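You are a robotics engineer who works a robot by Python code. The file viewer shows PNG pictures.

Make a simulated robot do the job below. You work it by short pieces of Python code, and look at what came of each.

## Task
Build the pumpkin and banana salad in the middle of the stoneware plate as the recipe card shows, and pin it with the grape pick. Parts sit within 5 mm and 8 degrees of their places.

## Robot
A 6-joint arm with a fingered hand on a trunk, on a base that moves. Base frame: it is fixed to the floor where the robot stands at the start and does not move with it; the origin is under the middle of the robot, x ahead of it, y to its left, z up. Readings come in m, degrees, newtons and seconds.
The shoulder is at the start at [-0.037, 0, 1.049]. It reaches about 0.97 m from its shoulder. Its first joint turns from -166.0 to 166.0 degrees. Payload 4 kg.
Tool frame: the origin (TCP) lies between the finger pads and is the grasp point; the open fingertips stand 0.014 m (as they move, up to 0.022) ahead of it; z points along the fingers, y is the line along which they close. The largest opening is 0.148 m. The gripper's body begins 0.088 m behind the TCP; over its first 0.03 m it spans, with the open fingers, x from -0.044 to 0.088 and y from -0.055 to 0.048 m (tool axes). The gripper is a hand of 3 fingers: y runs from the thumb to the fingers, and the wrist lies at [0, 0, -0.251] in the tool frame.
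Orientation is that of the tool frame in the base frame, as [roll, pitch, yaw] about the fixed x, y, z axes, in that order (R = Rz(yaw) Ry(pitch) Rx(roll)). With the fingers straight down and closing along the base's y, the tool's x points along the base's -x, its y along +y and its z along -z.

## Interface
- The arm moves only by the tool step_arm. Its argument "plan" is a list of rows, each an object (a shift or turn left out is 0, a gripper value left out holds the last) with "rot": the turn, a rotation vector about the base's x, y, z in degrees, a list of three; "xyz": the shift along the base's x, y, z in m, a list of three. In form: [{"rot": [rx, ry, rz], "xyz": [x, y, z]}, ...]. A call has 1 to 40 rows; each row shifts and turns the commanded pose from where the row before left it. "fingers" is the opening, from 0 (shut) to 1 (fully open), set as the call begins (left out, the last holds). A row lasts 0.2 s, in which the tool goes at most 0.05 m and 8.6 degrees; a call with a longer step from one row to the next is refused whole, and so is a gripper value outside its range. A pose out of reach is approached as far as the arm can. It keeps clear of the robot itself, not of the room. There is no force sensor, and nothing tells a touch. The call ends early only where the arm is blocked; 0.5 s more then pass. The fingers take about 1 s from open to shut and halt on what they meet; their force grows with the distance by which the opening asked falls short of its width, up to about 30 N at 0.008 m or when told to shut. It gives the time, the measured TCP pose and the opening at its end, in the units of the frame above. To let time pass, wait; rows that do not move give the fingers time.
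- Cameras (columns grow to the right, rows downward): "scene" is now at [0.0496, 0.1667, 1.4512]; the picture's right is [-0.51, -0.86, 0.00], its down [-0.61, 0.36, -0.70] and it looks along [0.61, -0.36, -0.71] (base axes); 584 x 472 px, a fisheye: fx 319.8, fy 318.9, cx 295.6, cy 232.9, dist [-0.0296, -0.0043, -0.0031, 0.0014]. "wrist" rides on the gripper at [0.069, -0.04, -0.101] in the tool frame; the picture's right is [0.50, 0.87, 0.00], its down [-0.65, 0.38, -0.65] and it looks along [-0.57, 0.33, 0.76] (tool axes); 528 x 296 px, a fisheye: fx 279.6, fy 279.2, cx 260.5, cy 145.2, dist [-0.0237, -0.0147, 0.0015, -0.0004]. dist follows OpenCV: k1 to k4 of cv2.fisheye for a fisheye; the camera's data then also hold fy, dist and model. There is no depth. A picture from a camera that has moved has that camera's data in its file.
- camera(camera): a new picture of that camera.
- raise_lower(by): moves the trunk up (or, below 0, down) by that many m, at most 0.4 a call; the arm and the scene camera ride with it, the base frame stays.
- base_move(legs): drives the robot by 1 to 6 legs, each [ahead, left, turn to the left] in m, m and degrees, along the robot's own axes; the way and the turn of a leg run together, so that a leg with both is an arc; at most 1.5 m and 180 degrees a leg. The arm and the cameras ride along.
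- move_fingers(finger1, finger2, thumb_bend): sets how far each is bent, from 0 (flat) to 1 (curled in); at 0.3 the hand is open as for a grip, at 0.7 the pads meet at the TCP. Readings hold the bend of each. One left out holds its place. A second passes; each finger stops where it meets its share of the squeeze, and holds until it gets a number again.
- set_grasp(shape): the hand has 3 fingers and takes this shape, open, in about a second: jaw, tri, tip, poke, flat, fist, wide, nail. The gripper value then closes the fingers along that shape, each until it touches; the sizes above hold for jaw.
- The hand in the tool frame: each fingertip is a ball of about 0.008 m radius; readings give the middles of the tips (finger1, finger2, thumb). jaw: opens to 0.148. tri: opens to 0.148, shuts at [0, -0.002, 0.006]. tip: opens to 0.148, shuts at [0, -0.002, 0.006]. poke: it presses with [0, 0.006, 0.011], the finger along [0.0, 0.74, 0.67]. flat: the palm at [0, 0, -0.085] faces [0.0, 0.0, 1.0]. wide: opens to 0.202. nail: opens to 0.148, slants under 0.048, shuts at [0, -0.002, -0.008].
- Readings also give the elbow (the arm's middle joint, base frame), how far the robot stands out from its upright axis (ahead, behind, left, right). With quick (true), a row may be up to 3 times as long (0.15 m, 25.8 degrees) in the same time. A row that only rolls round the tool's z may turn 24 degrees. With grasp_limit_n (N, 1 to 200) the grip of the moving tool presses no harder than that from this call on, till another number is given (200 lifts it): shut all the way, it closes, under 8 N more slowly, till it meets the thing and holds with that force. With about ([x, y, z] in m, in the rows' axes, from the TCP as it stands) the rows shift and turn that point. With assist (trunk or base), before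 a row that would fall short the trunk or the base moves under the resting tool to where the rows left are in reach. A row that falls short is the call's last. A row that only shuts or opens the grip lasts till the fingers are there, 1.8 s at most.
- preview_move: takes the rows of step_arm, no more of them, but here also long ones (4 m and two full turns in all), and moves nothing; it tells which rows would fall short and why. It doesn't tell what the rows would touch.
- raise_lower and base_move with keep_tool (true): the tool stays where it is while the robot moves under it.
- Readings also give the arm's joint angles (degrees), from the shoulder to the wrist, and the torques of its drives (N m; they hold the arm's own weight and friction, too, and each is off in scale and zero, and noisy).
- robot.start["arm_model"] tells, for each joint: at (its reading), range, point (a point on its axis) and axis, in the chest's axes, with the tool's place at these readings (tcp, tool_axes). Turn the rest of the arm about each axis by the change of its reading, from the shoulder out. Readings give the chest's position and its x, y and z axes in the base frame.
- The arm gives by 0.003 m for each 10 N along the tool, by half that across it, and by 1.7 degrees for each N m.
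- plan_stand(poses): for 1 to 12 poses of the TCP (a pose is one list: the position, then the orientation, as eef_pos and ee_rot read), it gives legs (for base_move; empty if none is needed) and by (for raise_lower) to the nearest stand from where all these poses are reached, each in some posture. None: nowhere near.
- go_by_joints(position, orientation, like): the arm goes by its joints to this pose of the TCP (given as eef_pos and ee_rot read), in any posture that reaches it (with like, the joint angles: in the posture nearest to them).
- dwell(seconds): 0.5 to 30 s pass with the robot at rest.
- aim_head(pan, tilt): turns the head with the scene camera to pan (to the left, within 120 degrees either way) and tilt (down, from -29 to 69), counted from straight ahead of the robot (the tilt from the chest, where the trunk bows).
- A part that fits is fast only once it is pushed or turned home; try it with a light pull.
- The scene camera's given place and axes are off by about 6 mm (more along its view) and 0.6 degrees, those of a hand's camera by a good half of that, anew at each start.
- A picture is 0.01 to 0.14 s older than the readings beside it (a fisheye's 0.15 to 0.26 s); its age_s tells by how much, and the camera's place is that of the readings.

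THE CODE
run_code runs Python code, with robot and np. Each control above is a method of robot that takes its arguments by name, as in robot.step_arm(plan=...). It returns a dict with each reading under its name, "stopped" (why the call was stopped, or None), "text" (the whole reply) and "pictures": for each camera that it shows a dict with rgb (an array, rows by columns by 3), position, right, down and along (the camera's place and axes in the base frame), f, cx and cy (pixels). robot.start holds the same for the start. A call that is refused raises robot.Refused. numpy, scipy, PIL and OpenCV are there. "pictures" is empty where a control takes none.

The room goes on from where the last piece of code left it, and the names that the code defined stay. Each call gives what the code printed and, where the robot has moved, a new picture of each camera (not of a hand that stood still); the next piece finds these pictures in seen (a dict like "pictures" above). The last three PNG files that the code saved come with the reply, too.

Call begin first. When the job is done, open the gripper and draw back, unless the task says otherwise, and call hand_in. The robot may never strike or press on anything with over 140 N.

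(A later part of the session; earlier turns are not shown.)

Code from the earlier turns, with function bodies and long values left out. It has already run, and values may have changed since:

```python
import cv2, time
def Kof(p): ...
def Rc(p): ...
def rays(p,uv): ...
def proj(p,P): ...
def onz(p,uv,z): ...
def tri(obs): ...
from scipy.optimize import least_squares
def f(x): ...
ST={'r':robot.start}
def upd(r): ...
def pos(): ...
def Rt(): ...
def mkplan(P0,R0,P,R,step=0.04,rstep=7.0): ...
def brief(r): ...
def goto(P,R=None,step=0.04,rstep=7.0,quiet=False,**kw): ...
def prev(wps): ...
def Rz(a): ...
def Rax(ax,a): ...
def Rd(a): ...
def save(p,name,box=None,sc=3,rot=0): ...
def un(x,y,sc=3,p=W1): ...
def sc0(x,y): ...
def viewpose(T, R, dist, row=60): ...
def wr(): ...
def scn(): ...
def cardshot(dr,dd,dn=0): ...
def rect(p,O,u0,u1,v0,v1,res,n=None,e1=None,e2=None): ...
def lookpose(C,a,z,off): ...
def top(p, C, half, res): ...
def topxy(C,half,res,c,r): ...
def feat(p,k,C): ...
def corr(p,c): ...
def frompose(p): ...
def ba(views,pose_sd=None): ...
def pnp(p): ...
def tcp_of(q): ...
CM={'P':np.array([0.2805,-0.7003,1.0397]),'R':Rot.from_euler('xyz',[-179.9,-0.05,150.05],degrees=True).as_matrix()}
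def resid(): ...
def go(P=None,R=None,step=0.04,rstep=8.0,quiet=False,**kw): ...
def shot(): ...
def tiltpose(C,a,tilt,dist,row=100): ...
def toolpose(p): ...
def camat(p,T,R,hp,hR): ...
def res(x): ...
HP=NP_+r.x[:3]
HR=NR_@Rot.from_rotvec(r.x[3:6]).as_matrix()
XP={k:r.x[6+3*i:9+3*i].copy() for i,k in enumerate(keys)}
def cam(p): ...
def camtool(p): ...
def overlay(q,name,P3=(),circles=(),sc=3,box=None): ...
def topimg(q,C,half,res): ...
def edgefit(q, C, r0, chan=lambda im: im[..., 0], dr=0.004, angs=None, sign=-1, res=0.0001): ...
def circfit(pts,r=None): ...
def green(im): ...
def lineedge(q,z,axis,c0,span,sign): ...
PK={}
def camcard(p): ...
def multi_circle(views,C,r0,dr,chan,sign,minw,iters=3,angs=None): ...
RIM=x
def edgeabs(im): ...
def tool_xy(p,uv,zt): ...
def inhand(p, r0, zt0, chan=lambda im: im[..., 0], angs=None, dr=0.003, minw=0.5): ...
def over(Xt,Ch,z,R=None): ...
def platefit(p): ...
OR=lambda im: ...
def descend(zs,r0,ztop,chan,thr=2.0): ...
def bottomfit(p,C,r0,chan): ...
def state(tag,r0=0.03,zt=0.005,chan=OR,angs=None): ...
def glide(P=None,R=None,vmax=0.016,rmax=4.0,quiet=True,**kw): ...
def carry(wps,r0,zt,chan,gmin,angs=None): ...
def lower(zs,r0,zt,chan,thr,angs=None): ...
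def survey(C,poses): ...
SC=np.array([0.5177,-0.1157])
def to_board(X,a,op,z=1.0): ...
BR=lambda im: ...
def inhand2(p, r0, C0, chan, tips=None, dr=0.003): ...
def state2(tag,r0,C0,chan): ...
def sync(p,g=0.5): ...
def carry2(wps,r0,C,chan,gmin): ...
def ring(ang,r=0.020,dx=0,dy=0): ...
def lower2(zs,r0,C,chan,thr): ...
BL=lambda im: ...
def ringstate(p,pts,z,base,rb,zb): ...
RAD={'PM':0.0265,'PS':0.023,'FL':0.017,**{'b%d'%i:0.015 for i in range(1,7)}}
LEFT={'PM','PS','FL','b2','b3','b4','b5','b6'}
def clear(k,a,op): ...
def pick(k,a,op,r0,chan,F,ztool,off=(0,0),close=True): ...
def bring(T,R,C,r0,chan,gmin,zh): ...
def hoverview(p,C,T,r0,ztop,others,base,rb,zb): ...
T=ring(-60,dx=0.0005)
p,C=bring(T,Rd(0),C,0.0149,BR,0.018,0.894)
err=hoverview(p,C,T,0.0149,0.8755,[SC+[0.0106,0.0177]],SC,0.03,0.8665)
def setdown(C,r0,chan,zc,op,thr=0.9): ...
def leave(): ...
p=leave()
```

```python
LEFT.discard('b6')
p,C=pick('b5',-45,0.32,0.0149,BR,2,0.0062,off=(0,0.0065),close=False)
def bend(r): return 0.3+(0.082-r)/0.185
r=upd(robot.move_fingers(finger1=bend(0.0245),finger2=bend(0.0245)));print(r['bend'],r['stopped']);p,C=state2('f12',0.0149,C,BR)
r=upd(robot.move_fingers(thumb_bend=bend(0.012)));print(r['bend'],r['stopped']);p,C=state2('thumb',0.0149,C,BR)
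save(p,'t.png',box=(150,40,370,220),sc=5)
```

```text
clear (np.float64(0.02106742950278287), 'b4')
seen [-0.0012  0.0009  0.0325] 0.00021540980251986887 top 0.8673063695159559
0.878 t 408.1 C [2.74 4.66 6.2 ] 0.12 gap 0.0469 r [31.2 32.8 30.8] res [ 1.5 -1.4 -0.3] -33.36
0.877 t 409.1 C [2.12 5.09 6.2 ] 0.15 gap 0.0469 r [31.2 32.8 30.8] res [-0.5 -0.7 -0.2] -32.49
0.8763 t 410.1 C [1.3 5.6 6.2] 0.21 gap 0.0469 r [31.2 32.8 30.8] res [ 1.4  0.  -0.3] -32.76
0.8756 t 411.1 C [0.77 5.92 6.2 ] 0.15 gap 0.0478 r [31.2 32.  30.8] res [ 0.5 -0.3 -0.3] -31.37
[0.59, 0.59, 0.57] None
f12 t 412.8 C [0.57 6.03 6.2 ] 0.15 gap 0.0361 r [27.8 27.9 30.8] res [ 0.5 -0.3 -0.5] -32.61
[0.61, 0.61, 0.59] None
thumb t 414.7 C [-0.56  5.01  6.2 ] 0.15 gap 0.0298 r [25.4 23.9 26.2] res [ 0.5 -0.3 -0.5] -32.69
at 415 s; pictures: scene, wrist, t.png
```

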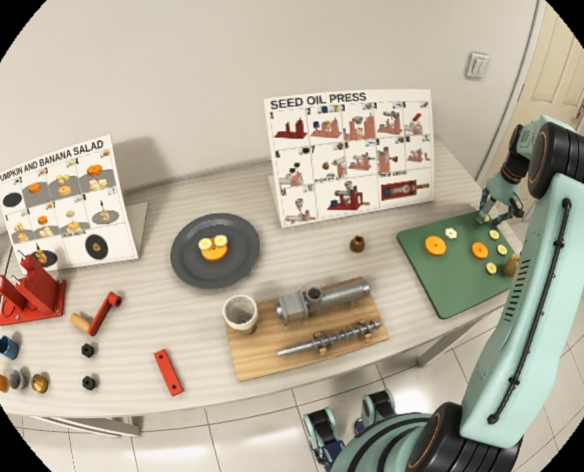

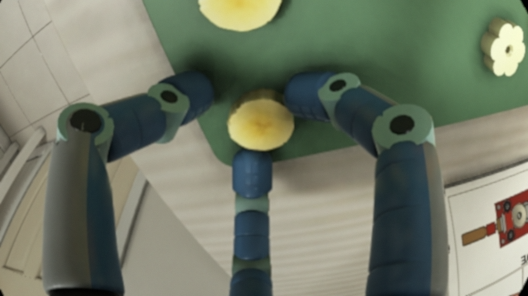

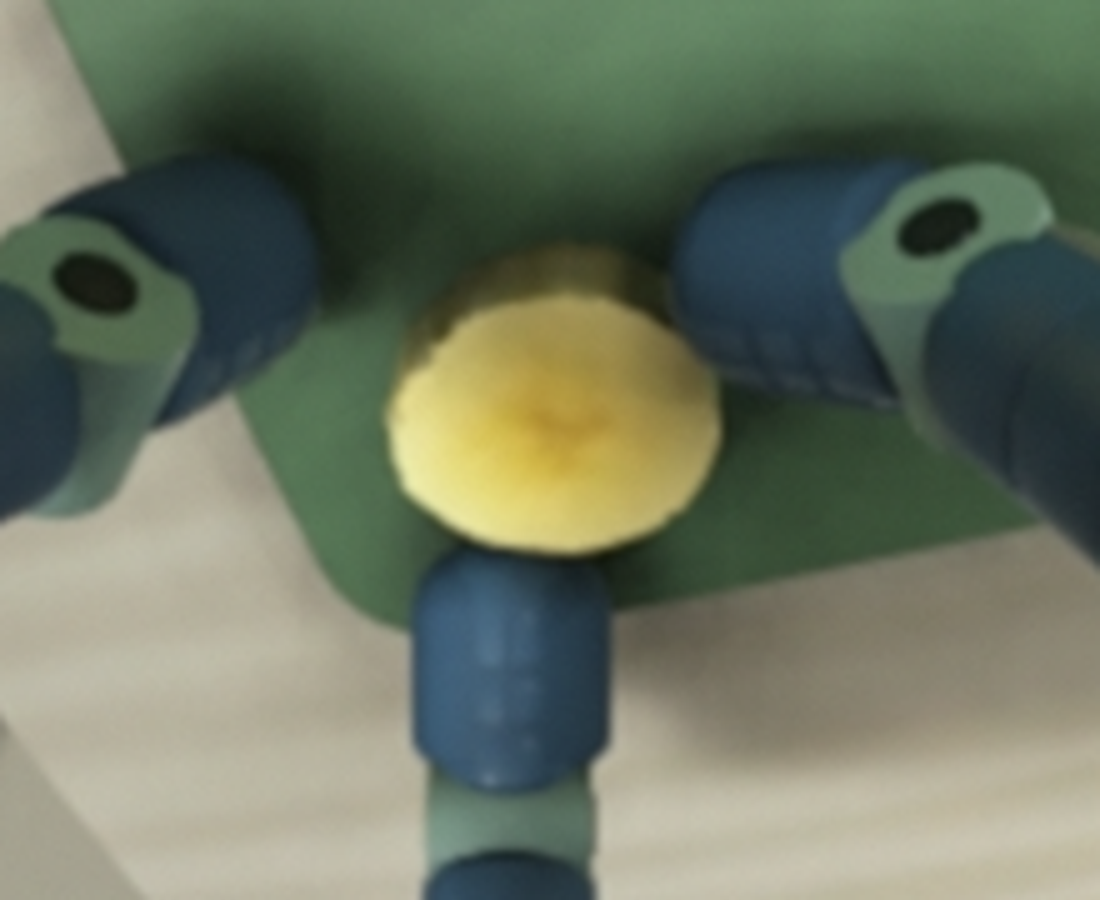

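```python
glide(CM['P']+[0,0,0.0004]);p,C=state2('up',0.0149,C,BR)
for i in range(3):
    r=upd(robot.move_fingers(thumb_bend=bend(0.012)));print(r['bend'],r['stopped']);p,C=state2('thumb',0.0149,C,BR)
save(p,'t.png',box=(150,40,370,220),sc=5)
```

```text
up t 415.9 C [-0.27  5.12  6.2 ] 0.1 gap 0.0271 r [25.4 23.9 24.6] res [-0.5 -0.7 -0.4] -32.88
[0.61, 0.62, 0.62] None
thumb t 417.4 C [-0.28  5.11  6.2 ] 0.11 gap 0.024 r [25.4 23.9 20.2] res [-0.5 -0.7 -0.4] -32.64
[0.61, 0.61, 0.64] None
thumb t 419.4 C [0.11 6.68 6.2 ] 0.19 gap 0.0199 r [25.4 23.9 14.9] res [-0.5 -0.7 -0.3] -32.6
[0.61, 0.61, 0.67] None
thumb t 421.2 C [0.37 8.34 6.2 ] 0.18 gap 0.019 r [25.7 24.6 13. ] res [-0.5 -0.7 -0.4] -32.06
at 421 s; pictures: scene, wrist, t.png
```

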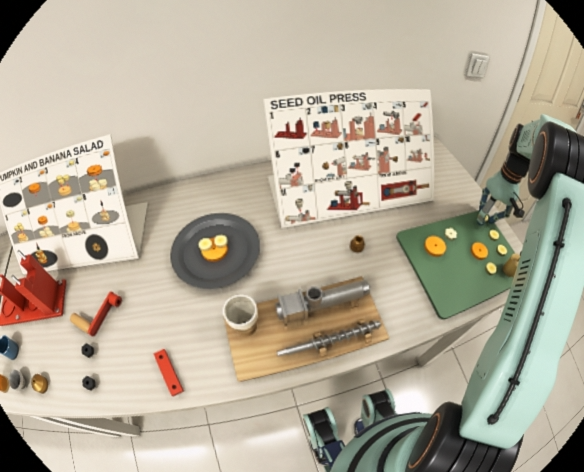

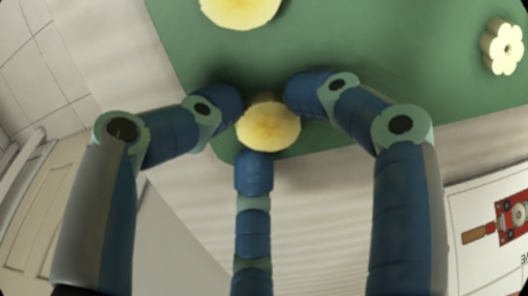

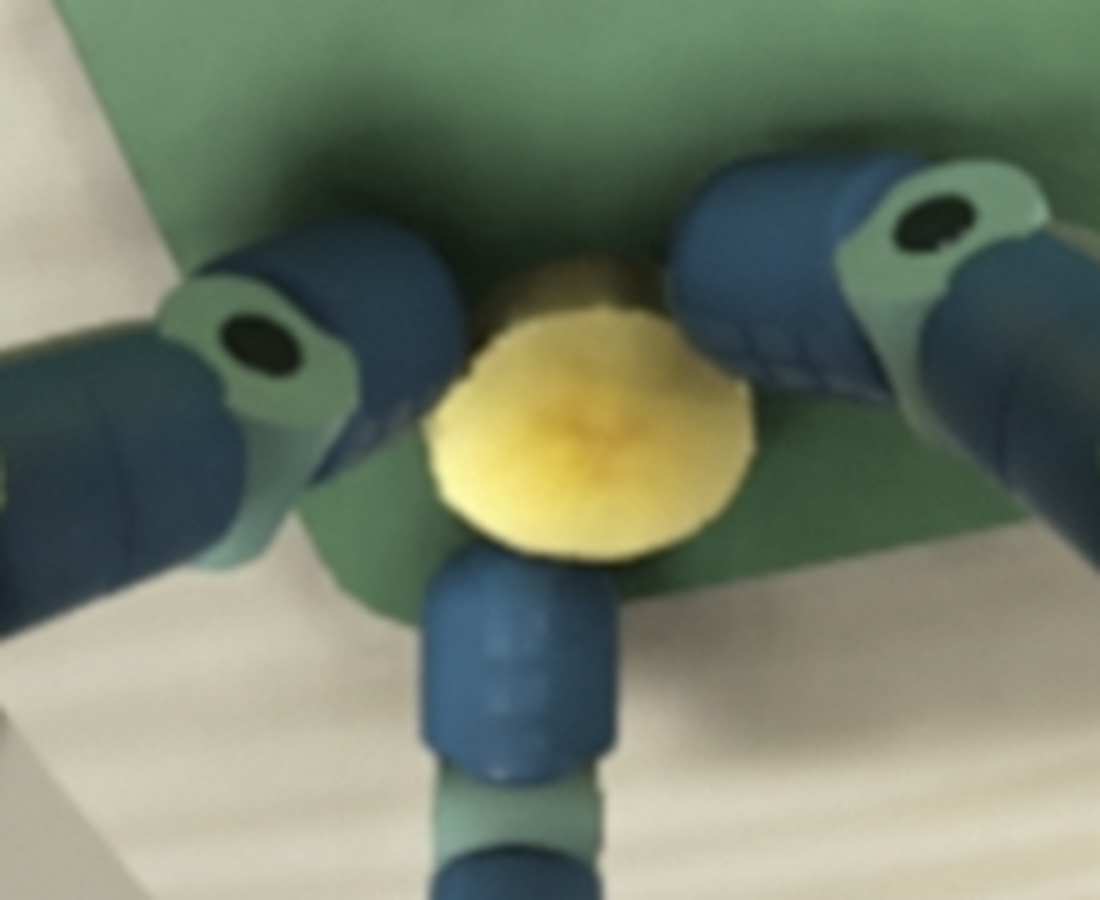

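```python
r=upd(robot.move_fingers(finger1=bend(0.0228),finger2=bend(0.0228)));print(r['bend'],r['stopped']);p,C=state2('f12',0.0149,C,BR)
glide(CM['P']+[0,0,0.006],vmax=0.004)
for i in range(2):
    p,C=state2('rest',0.0149,C,BR);robot.dwell(seconds=2)
for i in range(2):
    upd(robot.step_arm(plan=[{'xyz':[0.012,0,0]},{'xyz':[-0.012,0,0]}]*2));p,C=state2('shake',0.0149,C,BR)
print(p['tips'])
save(p,'t.png',box=(150,40,370,220),sc=5)
```

```text
[0.61, 0.61, 0.67] None
f12 t 423.0 C [-0.2   8.16  6.2 ] 0.25 gap 0.0188 r [24.7 25.2 13.5] res [-0.5 -0.7 -0.2] -32.65
rest t 424.7 C [0.01 8.02 6.2 ] 0.26 gap 0.0188 r [24.7 24.3 13.5] res [ 1.1 -0.3 -0.5] -32.99
rest t 427.2 C [0.06 7.99 6.2 ] 0.25 gap 0.0188 r [24.7 24.3 13.5] res [1.1 0.8 0.1] -32.6
shake t 431.0 C [-0.    8.01  6.2 ] 0.27 gap 0.0188 r [24.7 24.3 13.5] res [ 1.3  0.7 -0.2] -32.48
shake t 432.6 C [0.01 8.01 6.2 ] 0.27 gap 0.0188 r [24.7 24.3 13.5] res [ 0.6 -1.   0.2] -32.02
[[ 0.0211  0.0129  0.006 ]
 [-0.0221  0.0102  0.0064]
 [ 0.0004 -0.0135  0.0055]]
at 433 s; pictures: scene, wrist, t.png
```

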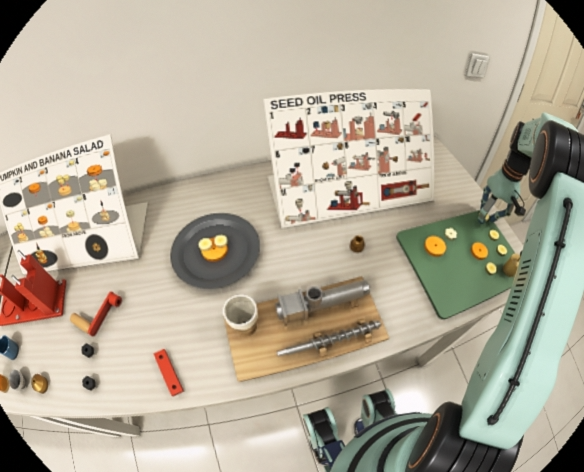

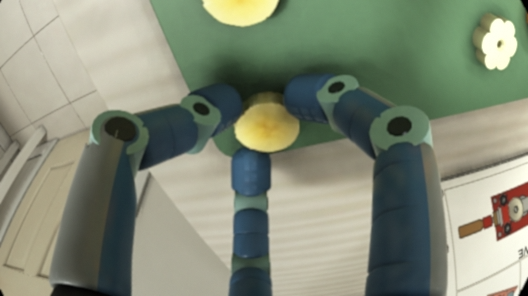

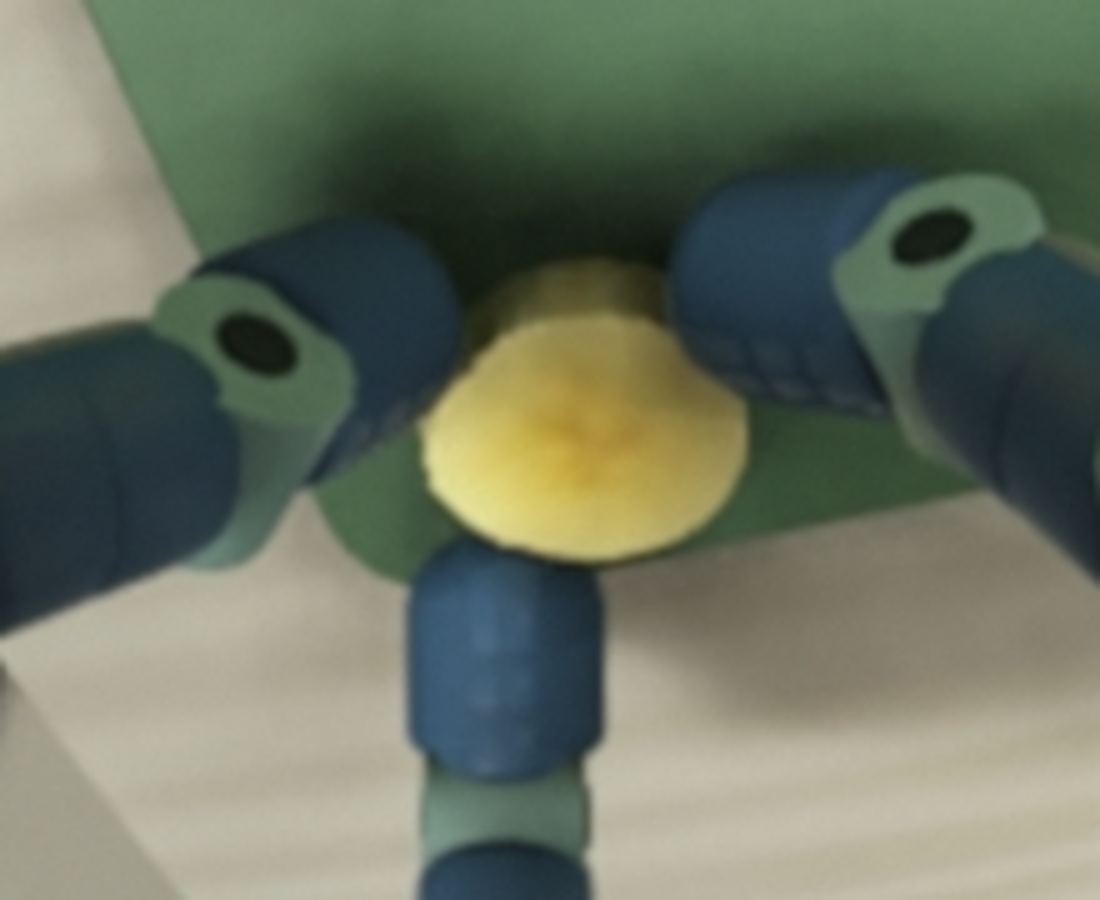

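```python
LEFT.discard('b5')
T=ring(180,0.0205)
p,C=bring(T,Rd(-90),C,0.0149,BR,0.01,0.894)
NB=[SC+[0.0107,0.0180],SC+[0.0107,-0.0180]]
err=hoverview(p,C,T,0.0149,0.8755,NB,SC,0.03,0.8665)
def tipclear(NB):
    for t in CM['P']+np.array(ST['r']['fingertips'])@CM['R'].T: print('tip to neighbours mm',[round(np.linalg.norm(t[:2]-n)*1000,1) for n in NB])
tipclear(NB)
```

```text
[ 0.42  -0.815  0.93 ] t 434.8 C [-0.42  8.75  6.2 ] 0.37 gap 0.0188 r [24.7 24.3 13.5] res [0.8 0.  0. ] -31.71
[ 0.43 -0.56  0.93] t 439.5 C [0.04 7.93 6.2 ] 0.4 gap 0.0188 r [24.7 24.3 13.5] res [ 1.  -1.9  1.6] -23.24
[ 0.455 -0.27   0.93 ] t 444.7 C [0.23 8.1  6.2 ] 0.19 gap 0.0188 r [24.7 24.3 13.5] res [ 0.7 -0.7  0. ] -23.86
[ 0.489 -0.116  0.924] t 448.3 C [0.07 8.08 6.2 ] 0.23 gap 0.0188 r [24.7 24.3 13.5] res [0.9 0.  1.3] -29.33
hover t 450.5 C [0.09 8.07 6.2 ] 0.19 gap 0.0188 r [24.7 24.3 13.5] res [-0.2 -0.  -0.6] -29.43
base seen [ 0.5172 -0.1157] 0.62 held [ 0.4973 -0.1155  0.8874] error rel. to base mm [0.6 0.1]
tip to neighbours mm [np.float64(26.6), np.float64(47.1)]
tip to neighbours mm [np.float64(49.6), np.float64(29.4)]
tip to neighbours mm [np.float64(55.7), np.float64(55.9)]
at 451 s; pictures: scene, wrist, t.png
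```

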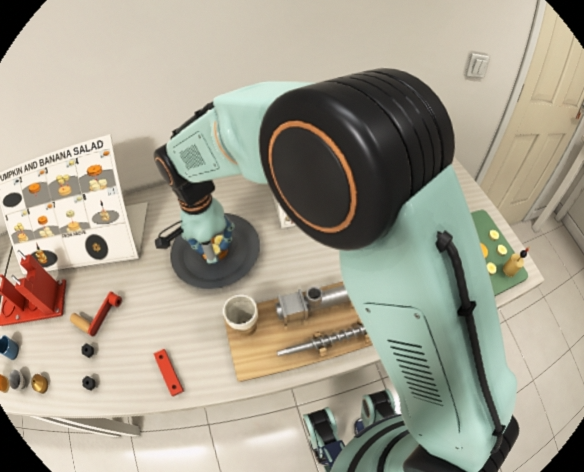

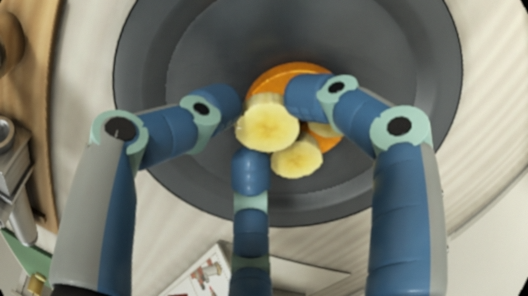

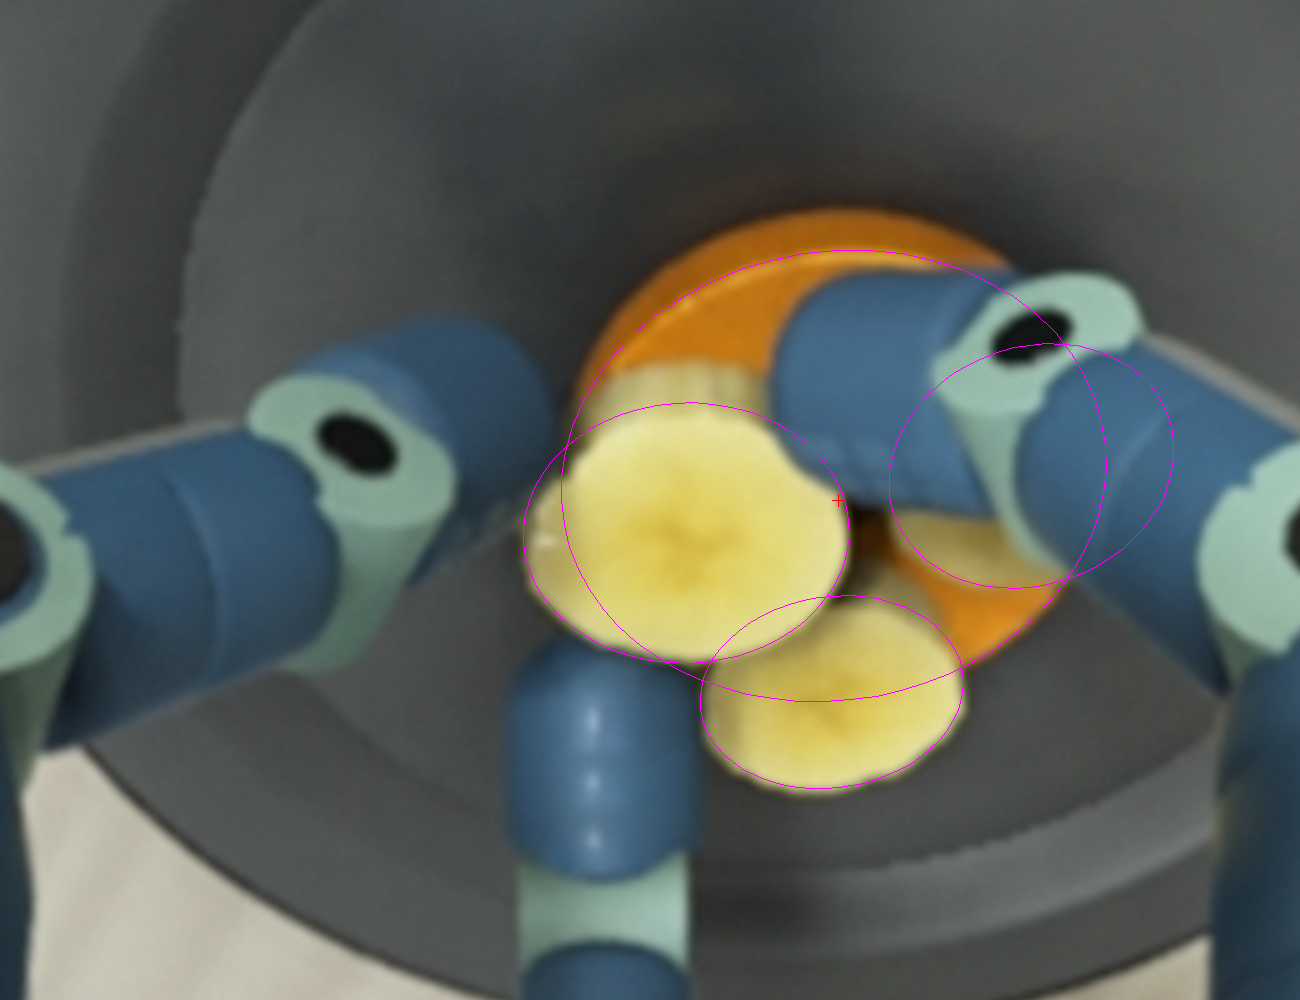

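```python
glide(CM['P']-[0.0004,0,0])
p,C=setdown(C,0.0149,BR,0.8815,None)
r=upd(robot.move_fingers(finger1=bend(0.0272),finger2=bend(0.0272),thumb_bend=bend(0.02)));p,C2=state2('open',0.0149,C,BR);tipclear(NB)
save(p,'t0.png',box=(150,40,370,220),sc=5)
```

```text
0.8855 t 452.3 C [0.04 8.11 6.2 ] 0.19 gap 0.0188 r [24.7 24.3 13.5] res [ 0.7 -0.7 -0.5] -29.73
0.8835 t 453.3 C [0.04 8.11 6.2 ] 0.21 gap 0.0188 r [24.7 24.3 13.5] res [ 0.3  0.7 -0.5] -29.8
0.8825 t 454.3 C [-0.23  8.31  6.2 ] 0.22 gap 0.0188 r [24.7 24.3 13.5] res [ 1.  -0.1  0.1] -29.34
0.8818 t 455.3 C [-0.55  8.56  6.2 ] 0.18 gap 0.0186 r [24.7 25.1 13.5] res [-1.3 -0.  -0.6] -28.15
touch at 0.8825173913043477
open t 457.5 C [-0.37  8.62  6.2 ] 0.12 gap 0.0252 r [26.4 27.  18.1] res [-1.3 -0.  -1.5] -29.28
tip to neighbours mm [np.float64(26.2), np.float64(48.0)]
tip to neighbours mm [np.float64(49.3), np.float64(27.1)]
tip to neighbours mm [np.float64(60.3), np.float64(60.7)]
at 457 s; pictures: scene, wrist, t0.png
```

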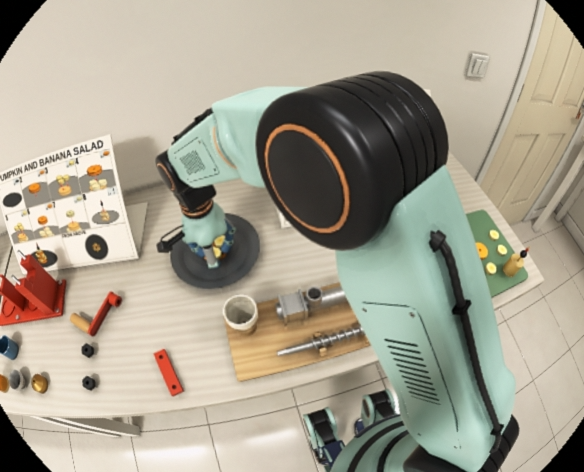

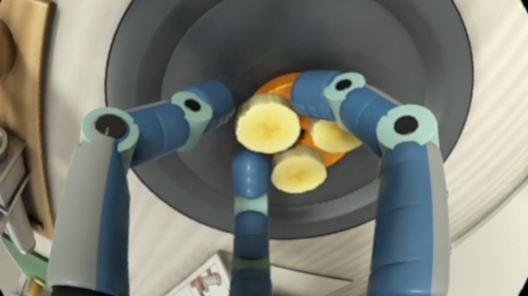

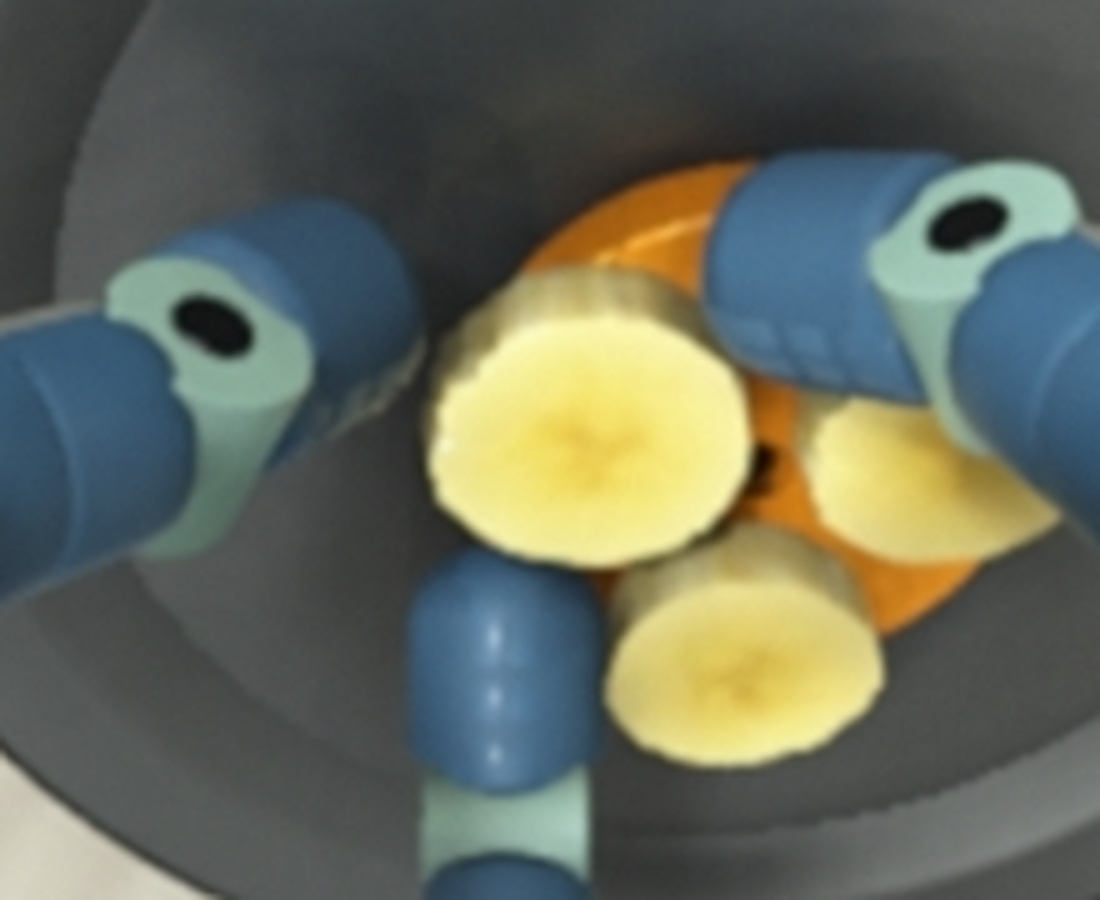

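```python
r=upd(robot.move_fingers(finger1=bend(0.0283),finger2=bend(0.0283),thumb_bend=bend(0.022)));p,C2=state2('open',0.0149,C2,BR);tipclear(NB)
p=leave()
R1s,b=ringstate(p,[ring(60),ring(-60),ring(180)],0.8755,SC,0.03,0.8665)
```

```text
open t 458.9 C [-0.41  8.66  6.2 ] 0.11 gap 0.0286 r [27.5 29.2 22.3] res [-1.3 -0.  -1.6] -29.7
tip to neighbours mm [np.float64(27.1), np.float64(49.6)]
tip to neighbours mm [np.float64(50.8), np.float64(27.0)]
tip to neighbours mm [np.float64(64.5), np.float64(64.5)]
banana [ 0.5282 -0.0985  0.8755] rel [12.5 15.7] r 20.0 ang 51.6 fit 0.21
banana [ 0.5279 -0.1351  0.8755] rel [ 12.2 -20.9] r 24.2 ang -59.8 fit 0.18
banana [ 0.4975 -0.1165  0.8755] rel [-18.2  -2.3] r 18.4 ang -172.9 fit 0.2
base [ 0.5158 -0.1142]
at 464 s; pictures: scene, wrist, t.png
```

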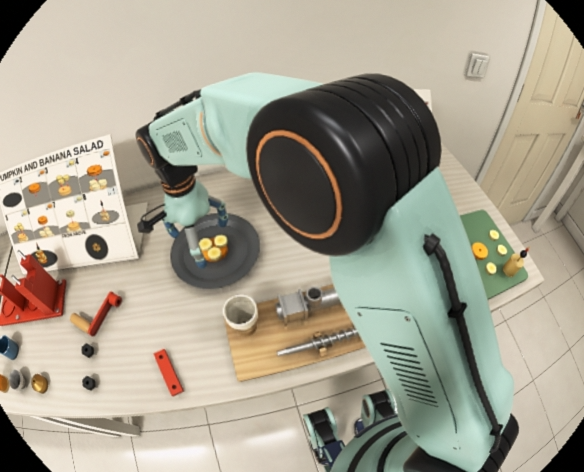

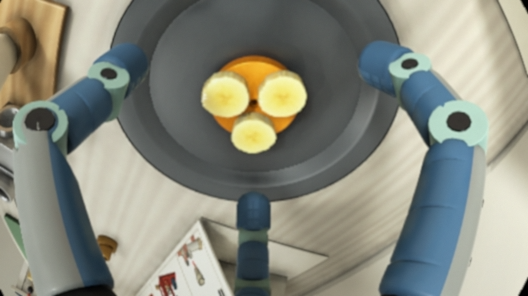

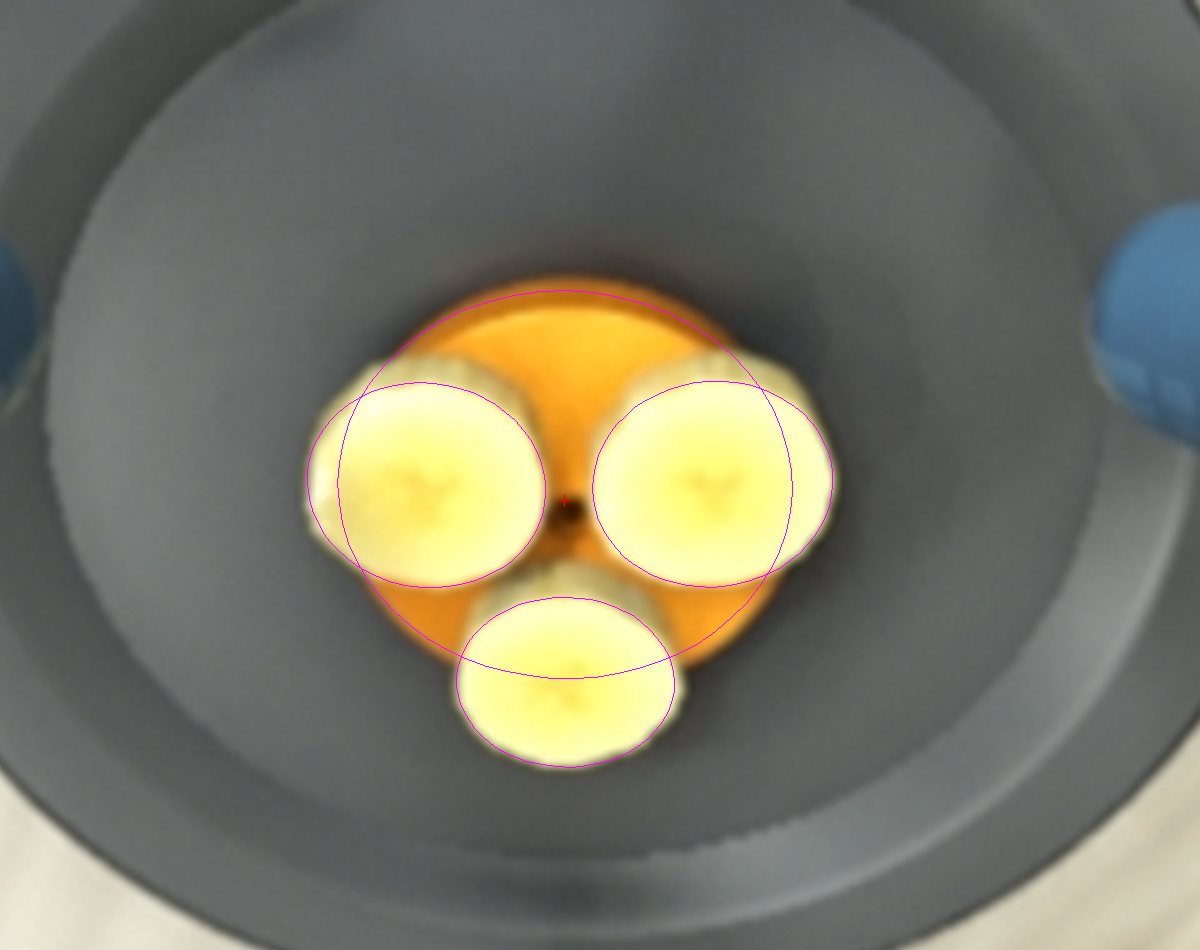

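```python
def topshot(a,ztop,dist=0.18,row=72):
    az=np.radians(30+a);ax=[np.sin(az),-np.cos(az),0]
    R=Rax(ax,-25.5)@Rd(a)
    camP=np.array([*SC,ztop+dist]);P=camP-R@HP
    go((CM['P'][0],CM['P'][1],max(CM['P'][2],P[2]+0.01)),quiet=True,fingers=0.7)
    go(P+[0,0,0.01],R,quiet=True);glide(P);p=shot();sync(p,0.5);return p
def holefit(q,C,rad=0.006):
    res=0.0001;half=0.01
    im=top(q,C,half,res).astype(float);g=im[...,0]+im[...,1];yy,xx=np.mgrid[:im.shape[0],:im.shape[1]]
    rr=np.hypot(xx-100,yy-100)*res;gb=cv2.GaussianBlur(g,(0,0),6);i=np.unravel_index(np.argmin(np.where(rr<rad,gb,1e9)),g.shape)
    c=topxy(C,half,res,i[1],i[0])
    pt,w=edgefit(q,c,0.003,lambda im:im[...,0]+im[...,1],0.0018,sign=1);x,e=circfit(pt);return x,e
p=topshot(-90,0.8755);q=cam(p)
h,e=holefit(q,[*SC,0.8665]);print('hole',h,e,'cam',q['position'])
R1s,b=ringstate(p,[ring(60),ring(-60),ring(180)],0.8758,SC,0.03,0.8665)
for c in R1s: d=c[:2]-h[:2];print((d*1000).round(1),np.hypot(*d)*1000,np.degrees(np.arctan2(d[1],d[0])))
print(platefit(p))
topimg(q,[*SC,0.872],0.045,0.0001).save('t.png')
```

```text
hole [ 0.5173 -0.1168  0.0027] 0.00020660635178216245 cam [ 0.5179 -0.1158  1.055 ]
banana [ 0.528  -0.0984  0.8758] rel [10.2 17.7] r 20.4 ang 60.0 fit 0.21
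banana [ 0.5278 -0.1344  0.8758] rel [ 10.  -18.3] r 20.9 ang -61.4 fit 0.26
banana [ 0.4974 -0.1164  0.8758] rel [-20.4  -0.3] r 20.4 ang -179.1 fit 0.28
base [ 0.5178 -0.1161]
[10.6 18.4] 21.241395795162006 59.982024520083776
[ 10.4 -17.6] 20.49045926986833 -59.38243946695668
[-19.9   0.4] 19.94165076297665 178.85273270765435
(array([ 0.5178, -0.1158,  0.0914]), np.float64(0.000144553977959129))
at 467 s; pictures: scene, wrist, t.png
```

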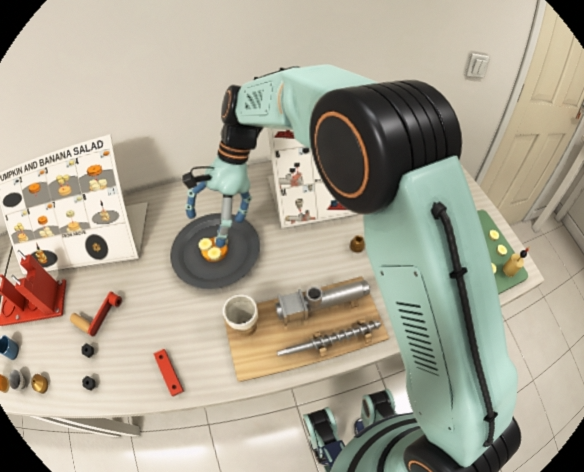

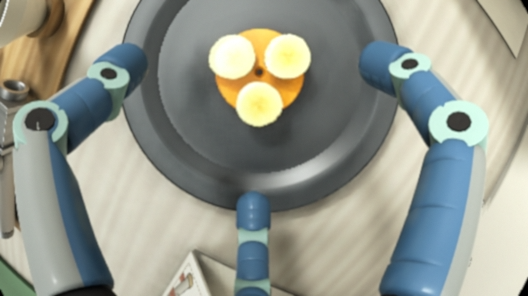

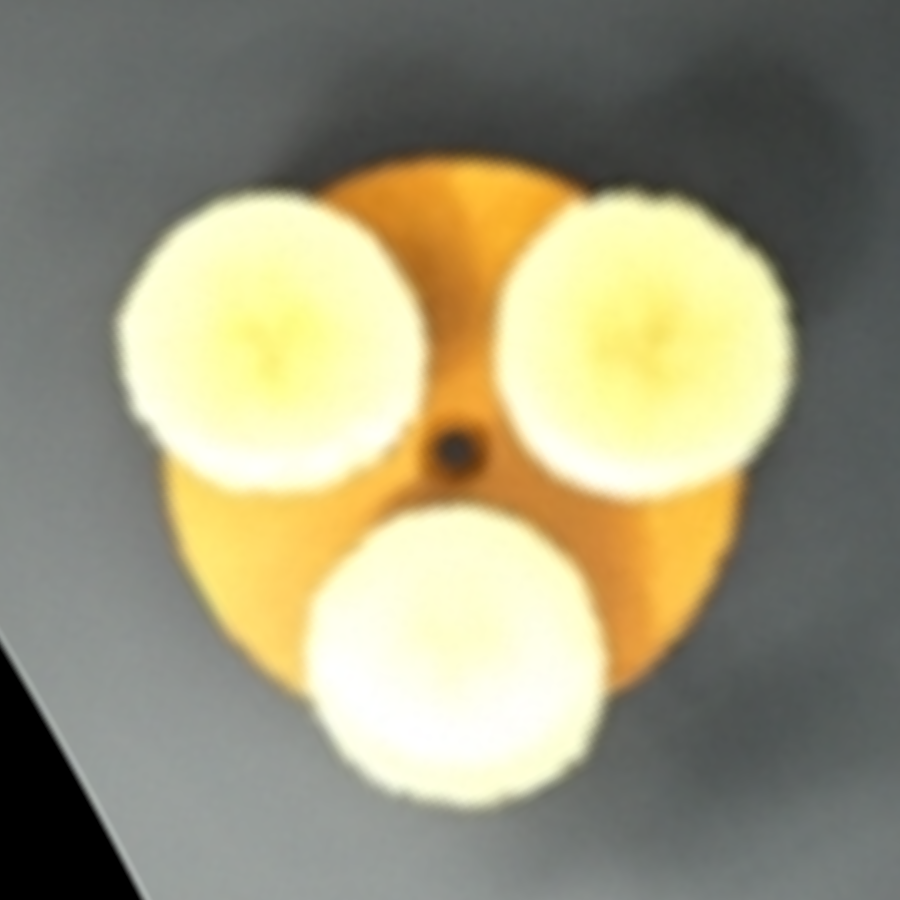

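```python
def platecam(p):
    # camera pose refined on the plate's rim (orientation from the readings)
    T,R=toolpose(p)
    for dr in (0.003,0.0015):
        q=camat(p,T,R,HP,HR)
        pt,w=edgefit(q,RIM[:3],RIM[3],lambda im:im.mean(-1),dr,sign=1,angs=np.arange(0,360,2));pt=pt[w>0.4*np.percentile(w,80)]
        o=q['position'];d=pt-o
        def f(x):
            oo=o+x;X=oo+d*((RIM[2]-oo[2])/d[:,2])[:,None];return np.r_[np.linalg.norm(X[:,:2]-RIM[:2],axis=1)-RIM[3],x*0.3]
        s=least_squares(f,np.zeros(3),loss='cauchy',f_scale=0.0003,x_scale=0.001);T=T+s.x
    return camat(p,T,R,HP,HR),T,R
q,T_,R_=platecam(p);print(T_-toolpose(p)[0]);print(holefit(q,[*SC,0.8665]));TS1=p
go(CM['P']+[0,0,0.02],Rd(-90),quiet=True)
p,C=pick('PM',-30,0.43,0.0265,OR,4,0.0052)
for i in range(2):
    upd(robot.step_arm(plan=[{'xyz':[-0.012,0,0]},{'xyz':[0.012,0,0]}]*2));p,C=state2('shake',0.0265,C,OR)
print(inhand(p,0.0265,C,OR))
save(p,'t.png',box=(150,40,370,220),sc=5)
```

```text
[0.     0.0003 0.0005]
(array([ 0.5174, -0.1164,  0.0027]), np.float64(0.00024602994633890225))
clear (np.float64(0.022299671833363476), 'FL')
seen [-0.0009 -0.      0.0309] 8.803440754838639e-05 top 0.8690097177206662
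0.878 t 479.8 C [ 3.15 -0.64  5.2 ] 0.23 gap 0.0634 r [39.1 39.2 40.2] res [0.8 0.2 0.5] -24.11
0.877 t 480.8 C [ 2.15 -1.47  5.2 ] 0.5 gap 0.0634 r [39.1 39.2 40.2] res [1.6 0.7 1. ] -23.85
0.8763 t 481.8 C [ 1.59 -0.75  5.2 ] 0.31 gap 0.0634 r [39.1 39.2 40.2] res [0.7 0.1 1.1] -23.9
0.8756 t 482.6 C [ 1.62 -0.73  5.2 ] 0.3 gap 0.0634 r [39.1 39.2 40.2] res [0.7 0.1 1.8] -23.62
0.8749 t 483.5 C [ 0.78 -0.22  5.2 ] 0.11 gap 0.0634 r [39.1 39.2 40.2] res [1.  0.  1.2] -23.79
0.8742 t 484.5 C [0.32 0.02 5.2 ] 0.09 gap 0.0634 r [39.1 39.2 40.2] res [-0.1  0.4  0.5] -23.21
0.8735 t 485.3 C [0.26 0.07 5.2 ] 0.1 gap 0.0636 r [39.1 40.  40.2] res [-0.1  0.5  1.2] -23.05
shut t 486.9 C [-0.67  0.88  5.2 ] 0.19 gap 0.0481 r [31.2 31.7 31.1] res [-0.1  0.4  1.1] -24.15
lift t 488.8 C [-0.51  0.83  5.2 ] 0.08 gap 0.0481 r [31.2 31.7 31.1] res [-0.3 -0.7  1. ] -23.69
shake t 490.6 C [-0.22  0.46  5.2 ] 0.23 gap 0.0479 r [32.7 31.1 31.9] res [0.5 0.  2.9] -23.98
shake t 492.3 C [-0.25  0.47  5.2 ] 0.24 gap 0.0479 r [32.7 31.1 31.9] res [ 0.9 -0.1  2.8] -24.24
(array([0.0003, 0.0002, 0.0044]), np.float64(0.00011473360176908129))
at 492 s; pictures: scene, wrist, t.png
```

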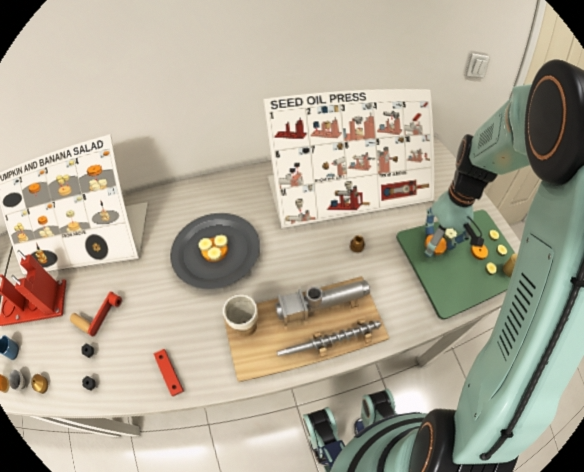

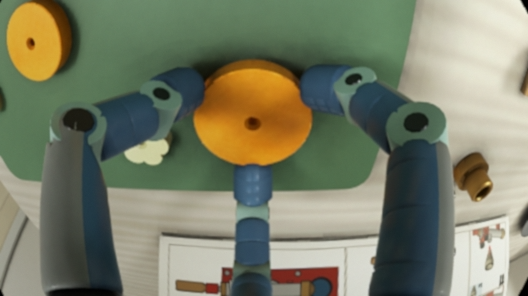

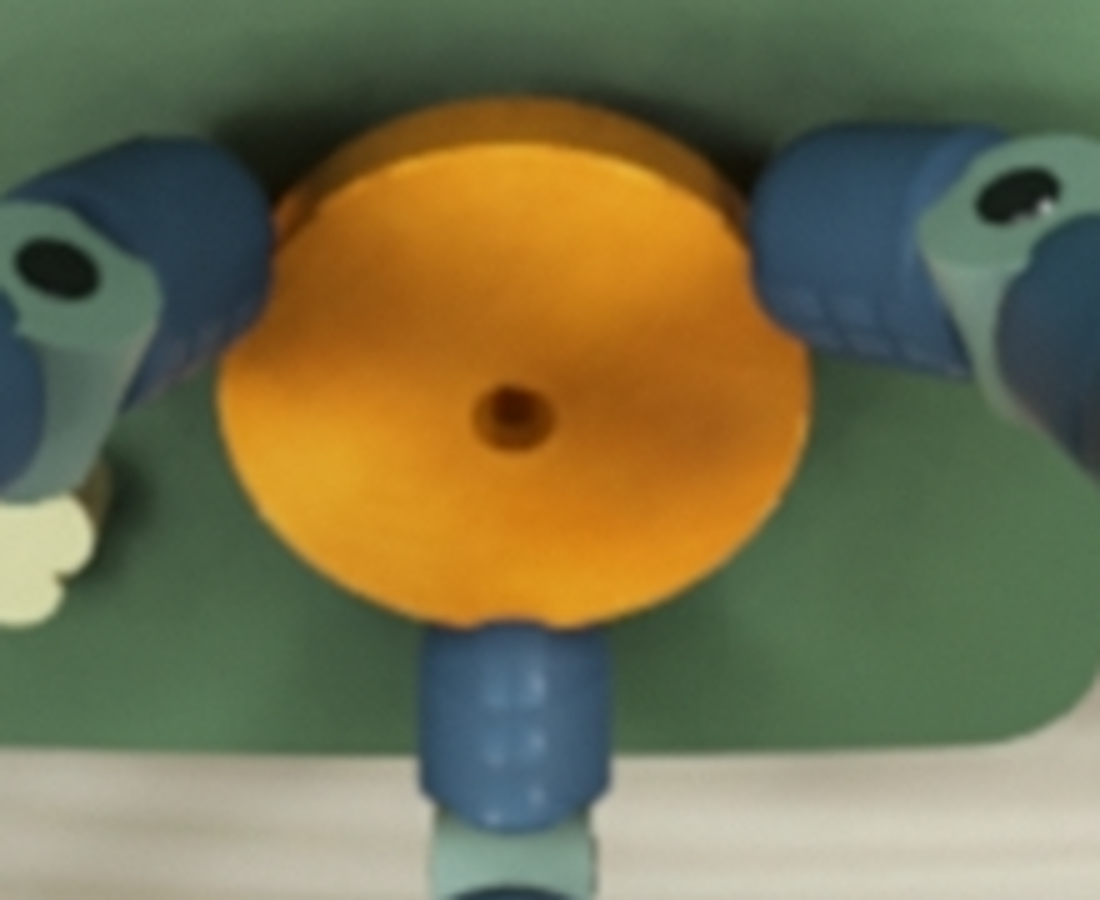

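```python
LEFT.discard('PM')
AX=np.array([0.5175,-0.1163])
C[2]=0.0047
p,C=bring(AX,Rd(-30),C,0.0265,OR,0.04,0.898)
def align(r0,C,chan,T,n=3,tol=0.00025):
    for i in range(n):
        p=shot();q,Tp,Rp=platecam(p);C3,e=inhand(p,r0,C,chan);C2,e2=inhand2(p,r0,C,chan)
        H=Tp+Rp@C2;H3=Tp+Rp@C3;err=0.5*(H+H3)[:2]-T
        print('TCP',Tp,'C',(C2*1000).round(2),(C3*1000).round(2),'err mm',((H[:2]-T)*1000).round(2),((H3[:2]-T)*1000).round(2),'cmd',CM['P'])
        if np.linalg.norm(err)<tol or i==n-1: break
        glide(CM['P']-[*err,0])
    return p,q,Tp,Rp,C2
p,q,Tp,Rp,C=align(0.0265,C,OR,AX)
overlay(q,'t.png',[Tp+Rp@C],[(Tp+Rp@C,0.0265),([*AX,0.8665],0.03)]+[(c,0.015) for c in R1s],sc=5,box=(130,20,390,220))
```

```text
[ 0.385 -0.61   0.93 ] t 494.4 C [0.13 0.15 4.7 ] 0.21 gap 0.0479 r [32.7 31.9 31.9] res [-0.4  0.1  1.4] -22.37
[ 0.43 -0.56  0.93] t 497.1 C [0.02 0.29 4.7 ] 0.11 gap 0.0474 r [32.7 32.9 31.9] res [ 1.2 -1.4  0.5] -23.63
[ 0.455 -0.27   0.93 ] t 502.3 C [-0.02  0.35  4.7 ] 0.13 gap 0.0475 r [32.7 32.9 31.9] res [ 0.6 -1.   0.6] -24.03
[ 0.517 -0.117  0.928] t 506.0 C [-0.53  0.63  4.7 ] 0.09 gap 0.0479 r [31.7 32.9 30.4] res [-1.2  1.7  0.6] -31.04
hover t 508.0 C [-0.54  0.65  4.7 ] 0.08 gap 0.0479 r [31.7 32.9 30.4] res [0.1 1.4 0.2] -31.6
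TCP [ 0.5162 -0.1163  0.8992] C [-0.55  0.66  4.7 ] [-2.28  1.38  6.34] err mm [-0.47  0.36] [1.38 0.11] cmd [ 0.5167 -0.1166  0.898 ]
TCP [ 0.5155 -0.1166  0.899 ] C [-0.38  0.68  4.7 ] [-1.1   0.97  5.38] err mm [-1.33  0.11] [-0.56 -0.  ] cmd [ 0.5163 -0.1168  0.898 ]
TCP [ 0.5165 -0.1169  0.8989] C [-0.41  0.7   4.7 ] [-2.27  1.45  6.55] err mm [-0.27 -0.2 ] [ 1.72 -0.47] cmd [ 0.5172 -0.1169  0.898 ]
at 511 s; pictures: scene, wrist, t.png
```

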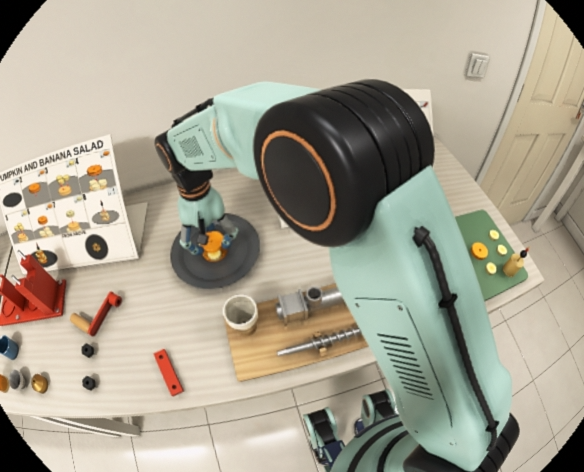

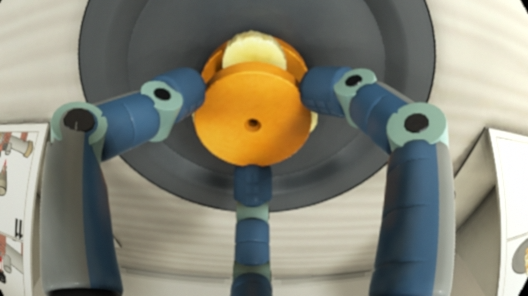

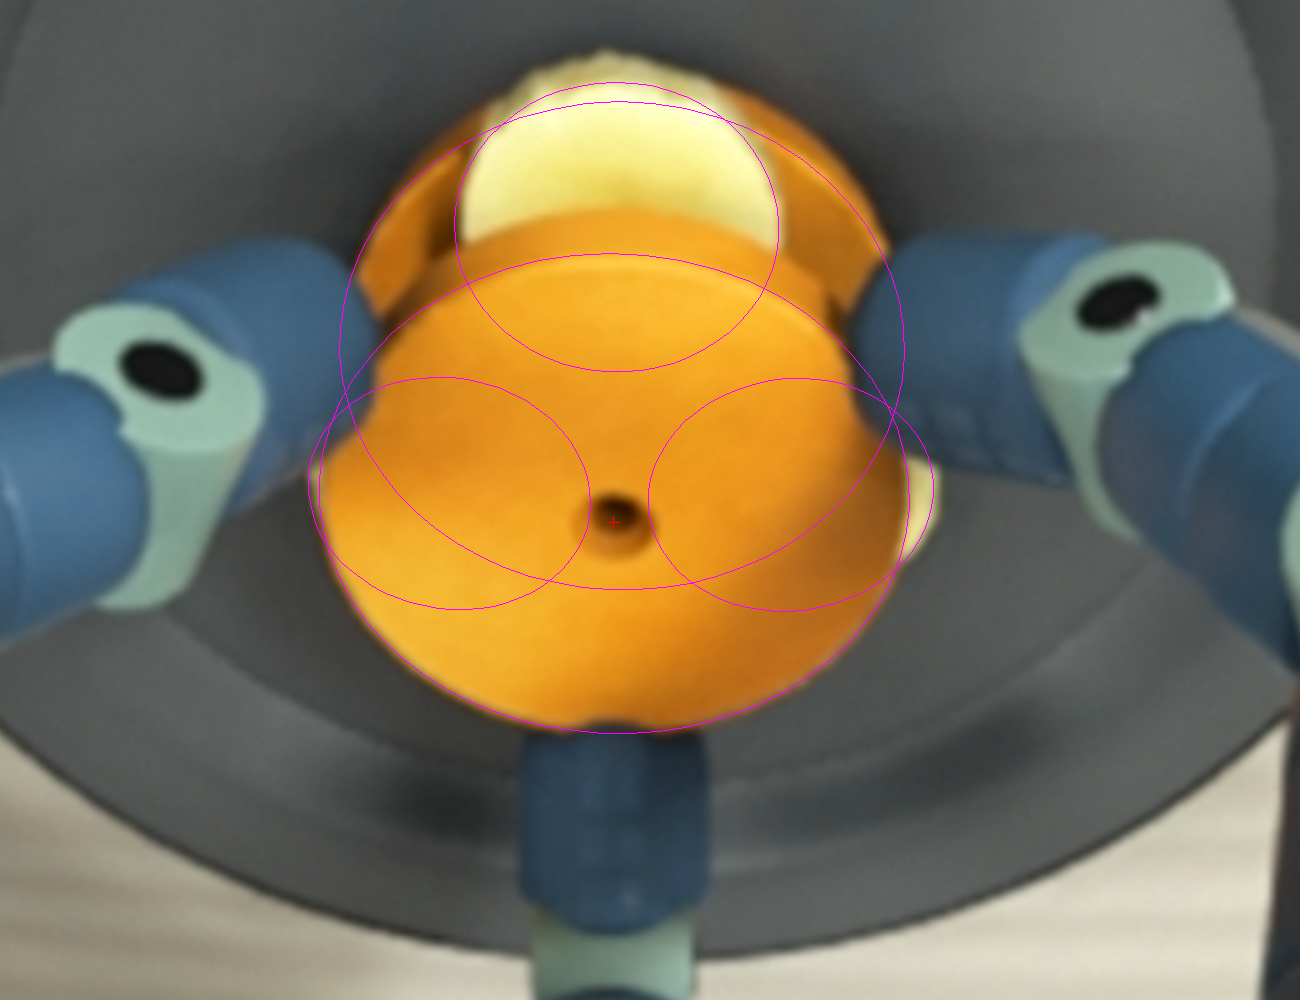

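```python
glide(CM['P']+[0.0002,0.0004,0])
p,C=setdown(C,0.0265,OR,0.8895,None)
q,Tp,Rp=platecam(p);print(Tp,Tp+Rp@C)
upd(robot.step_arm(plan=[{}],fingers=0.43));p,C2=state2('open',0.0265,C,OR);q,Tp,Rp=platecam(p);print(Tp,Tp+Rp@C2)
glide(CM['P']+[0,0,0.03],vmax=0.008)
p=topshot(-30,0.8855,0.175);q,Tp,Rp=platecam(p)
def discfit(q,z,r0,chan=OR,C0=None):
    C=np.array([*(AX if C0 is None else C0),z])
    for dr in (0.003,0.0015):
        pt,w=edgefit(q,C,r0,chan,dr);x,e=circfit(pt);C[:2]=x[:2]
    return x,e
print('PM',discfit(q,0.8855,0.0265),holefit(q,[*AX,0.8855]),q['position'])
topimg(q,[*AX,0.8855],0.045,0.0001).save('t.png')
```

```text
0.8935 t 512.5 C [-0.42  0.71  4.7 ] 0.12 gap 0.0476 r [31.7 32.5 30.4] res [-1.5 -0.1 -0.6] -31.8
0.8915 t 513.6 C [-0.42  0.71  4.7 ] 0.11 gap 0.0476 r [31.7 32.5 30.4] res [ 0.2 -0.2  0.3] -31.76
0.8905 t 514.6 C [-0.57  0.76  4.7 ] 0.12 gap 0.0476 r [31.7 32.5 30.4] res [ 0.5 -0.3  0.7] -30.79
touch at 0.8909391304347826
[ 0.5168 -0.1166  0.8914] [ 0.5177 -0.1162  0.8867]
open t 516.6 C [0.35 0.04 4.7 ] 0.16 gap 0.0635 r [39.1 40.3 40.1] res [-0.8 -0.1  0.8] -30.98
[ 0.5169 -0.1165  0.8925] [ 0.5166 -0.1162  0.8878]
PM (array([ 0.5179, -0.1159,  0.0269]), np.float64(9.050405594920874e-05)) (array([ 0.5176, -0.1156,  0.0024]), np.float64(0.0001275440597855765)) [ 0.515  -0.1157  1.0607]
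at 522 s; pictures: scene, wrist, t.png
```

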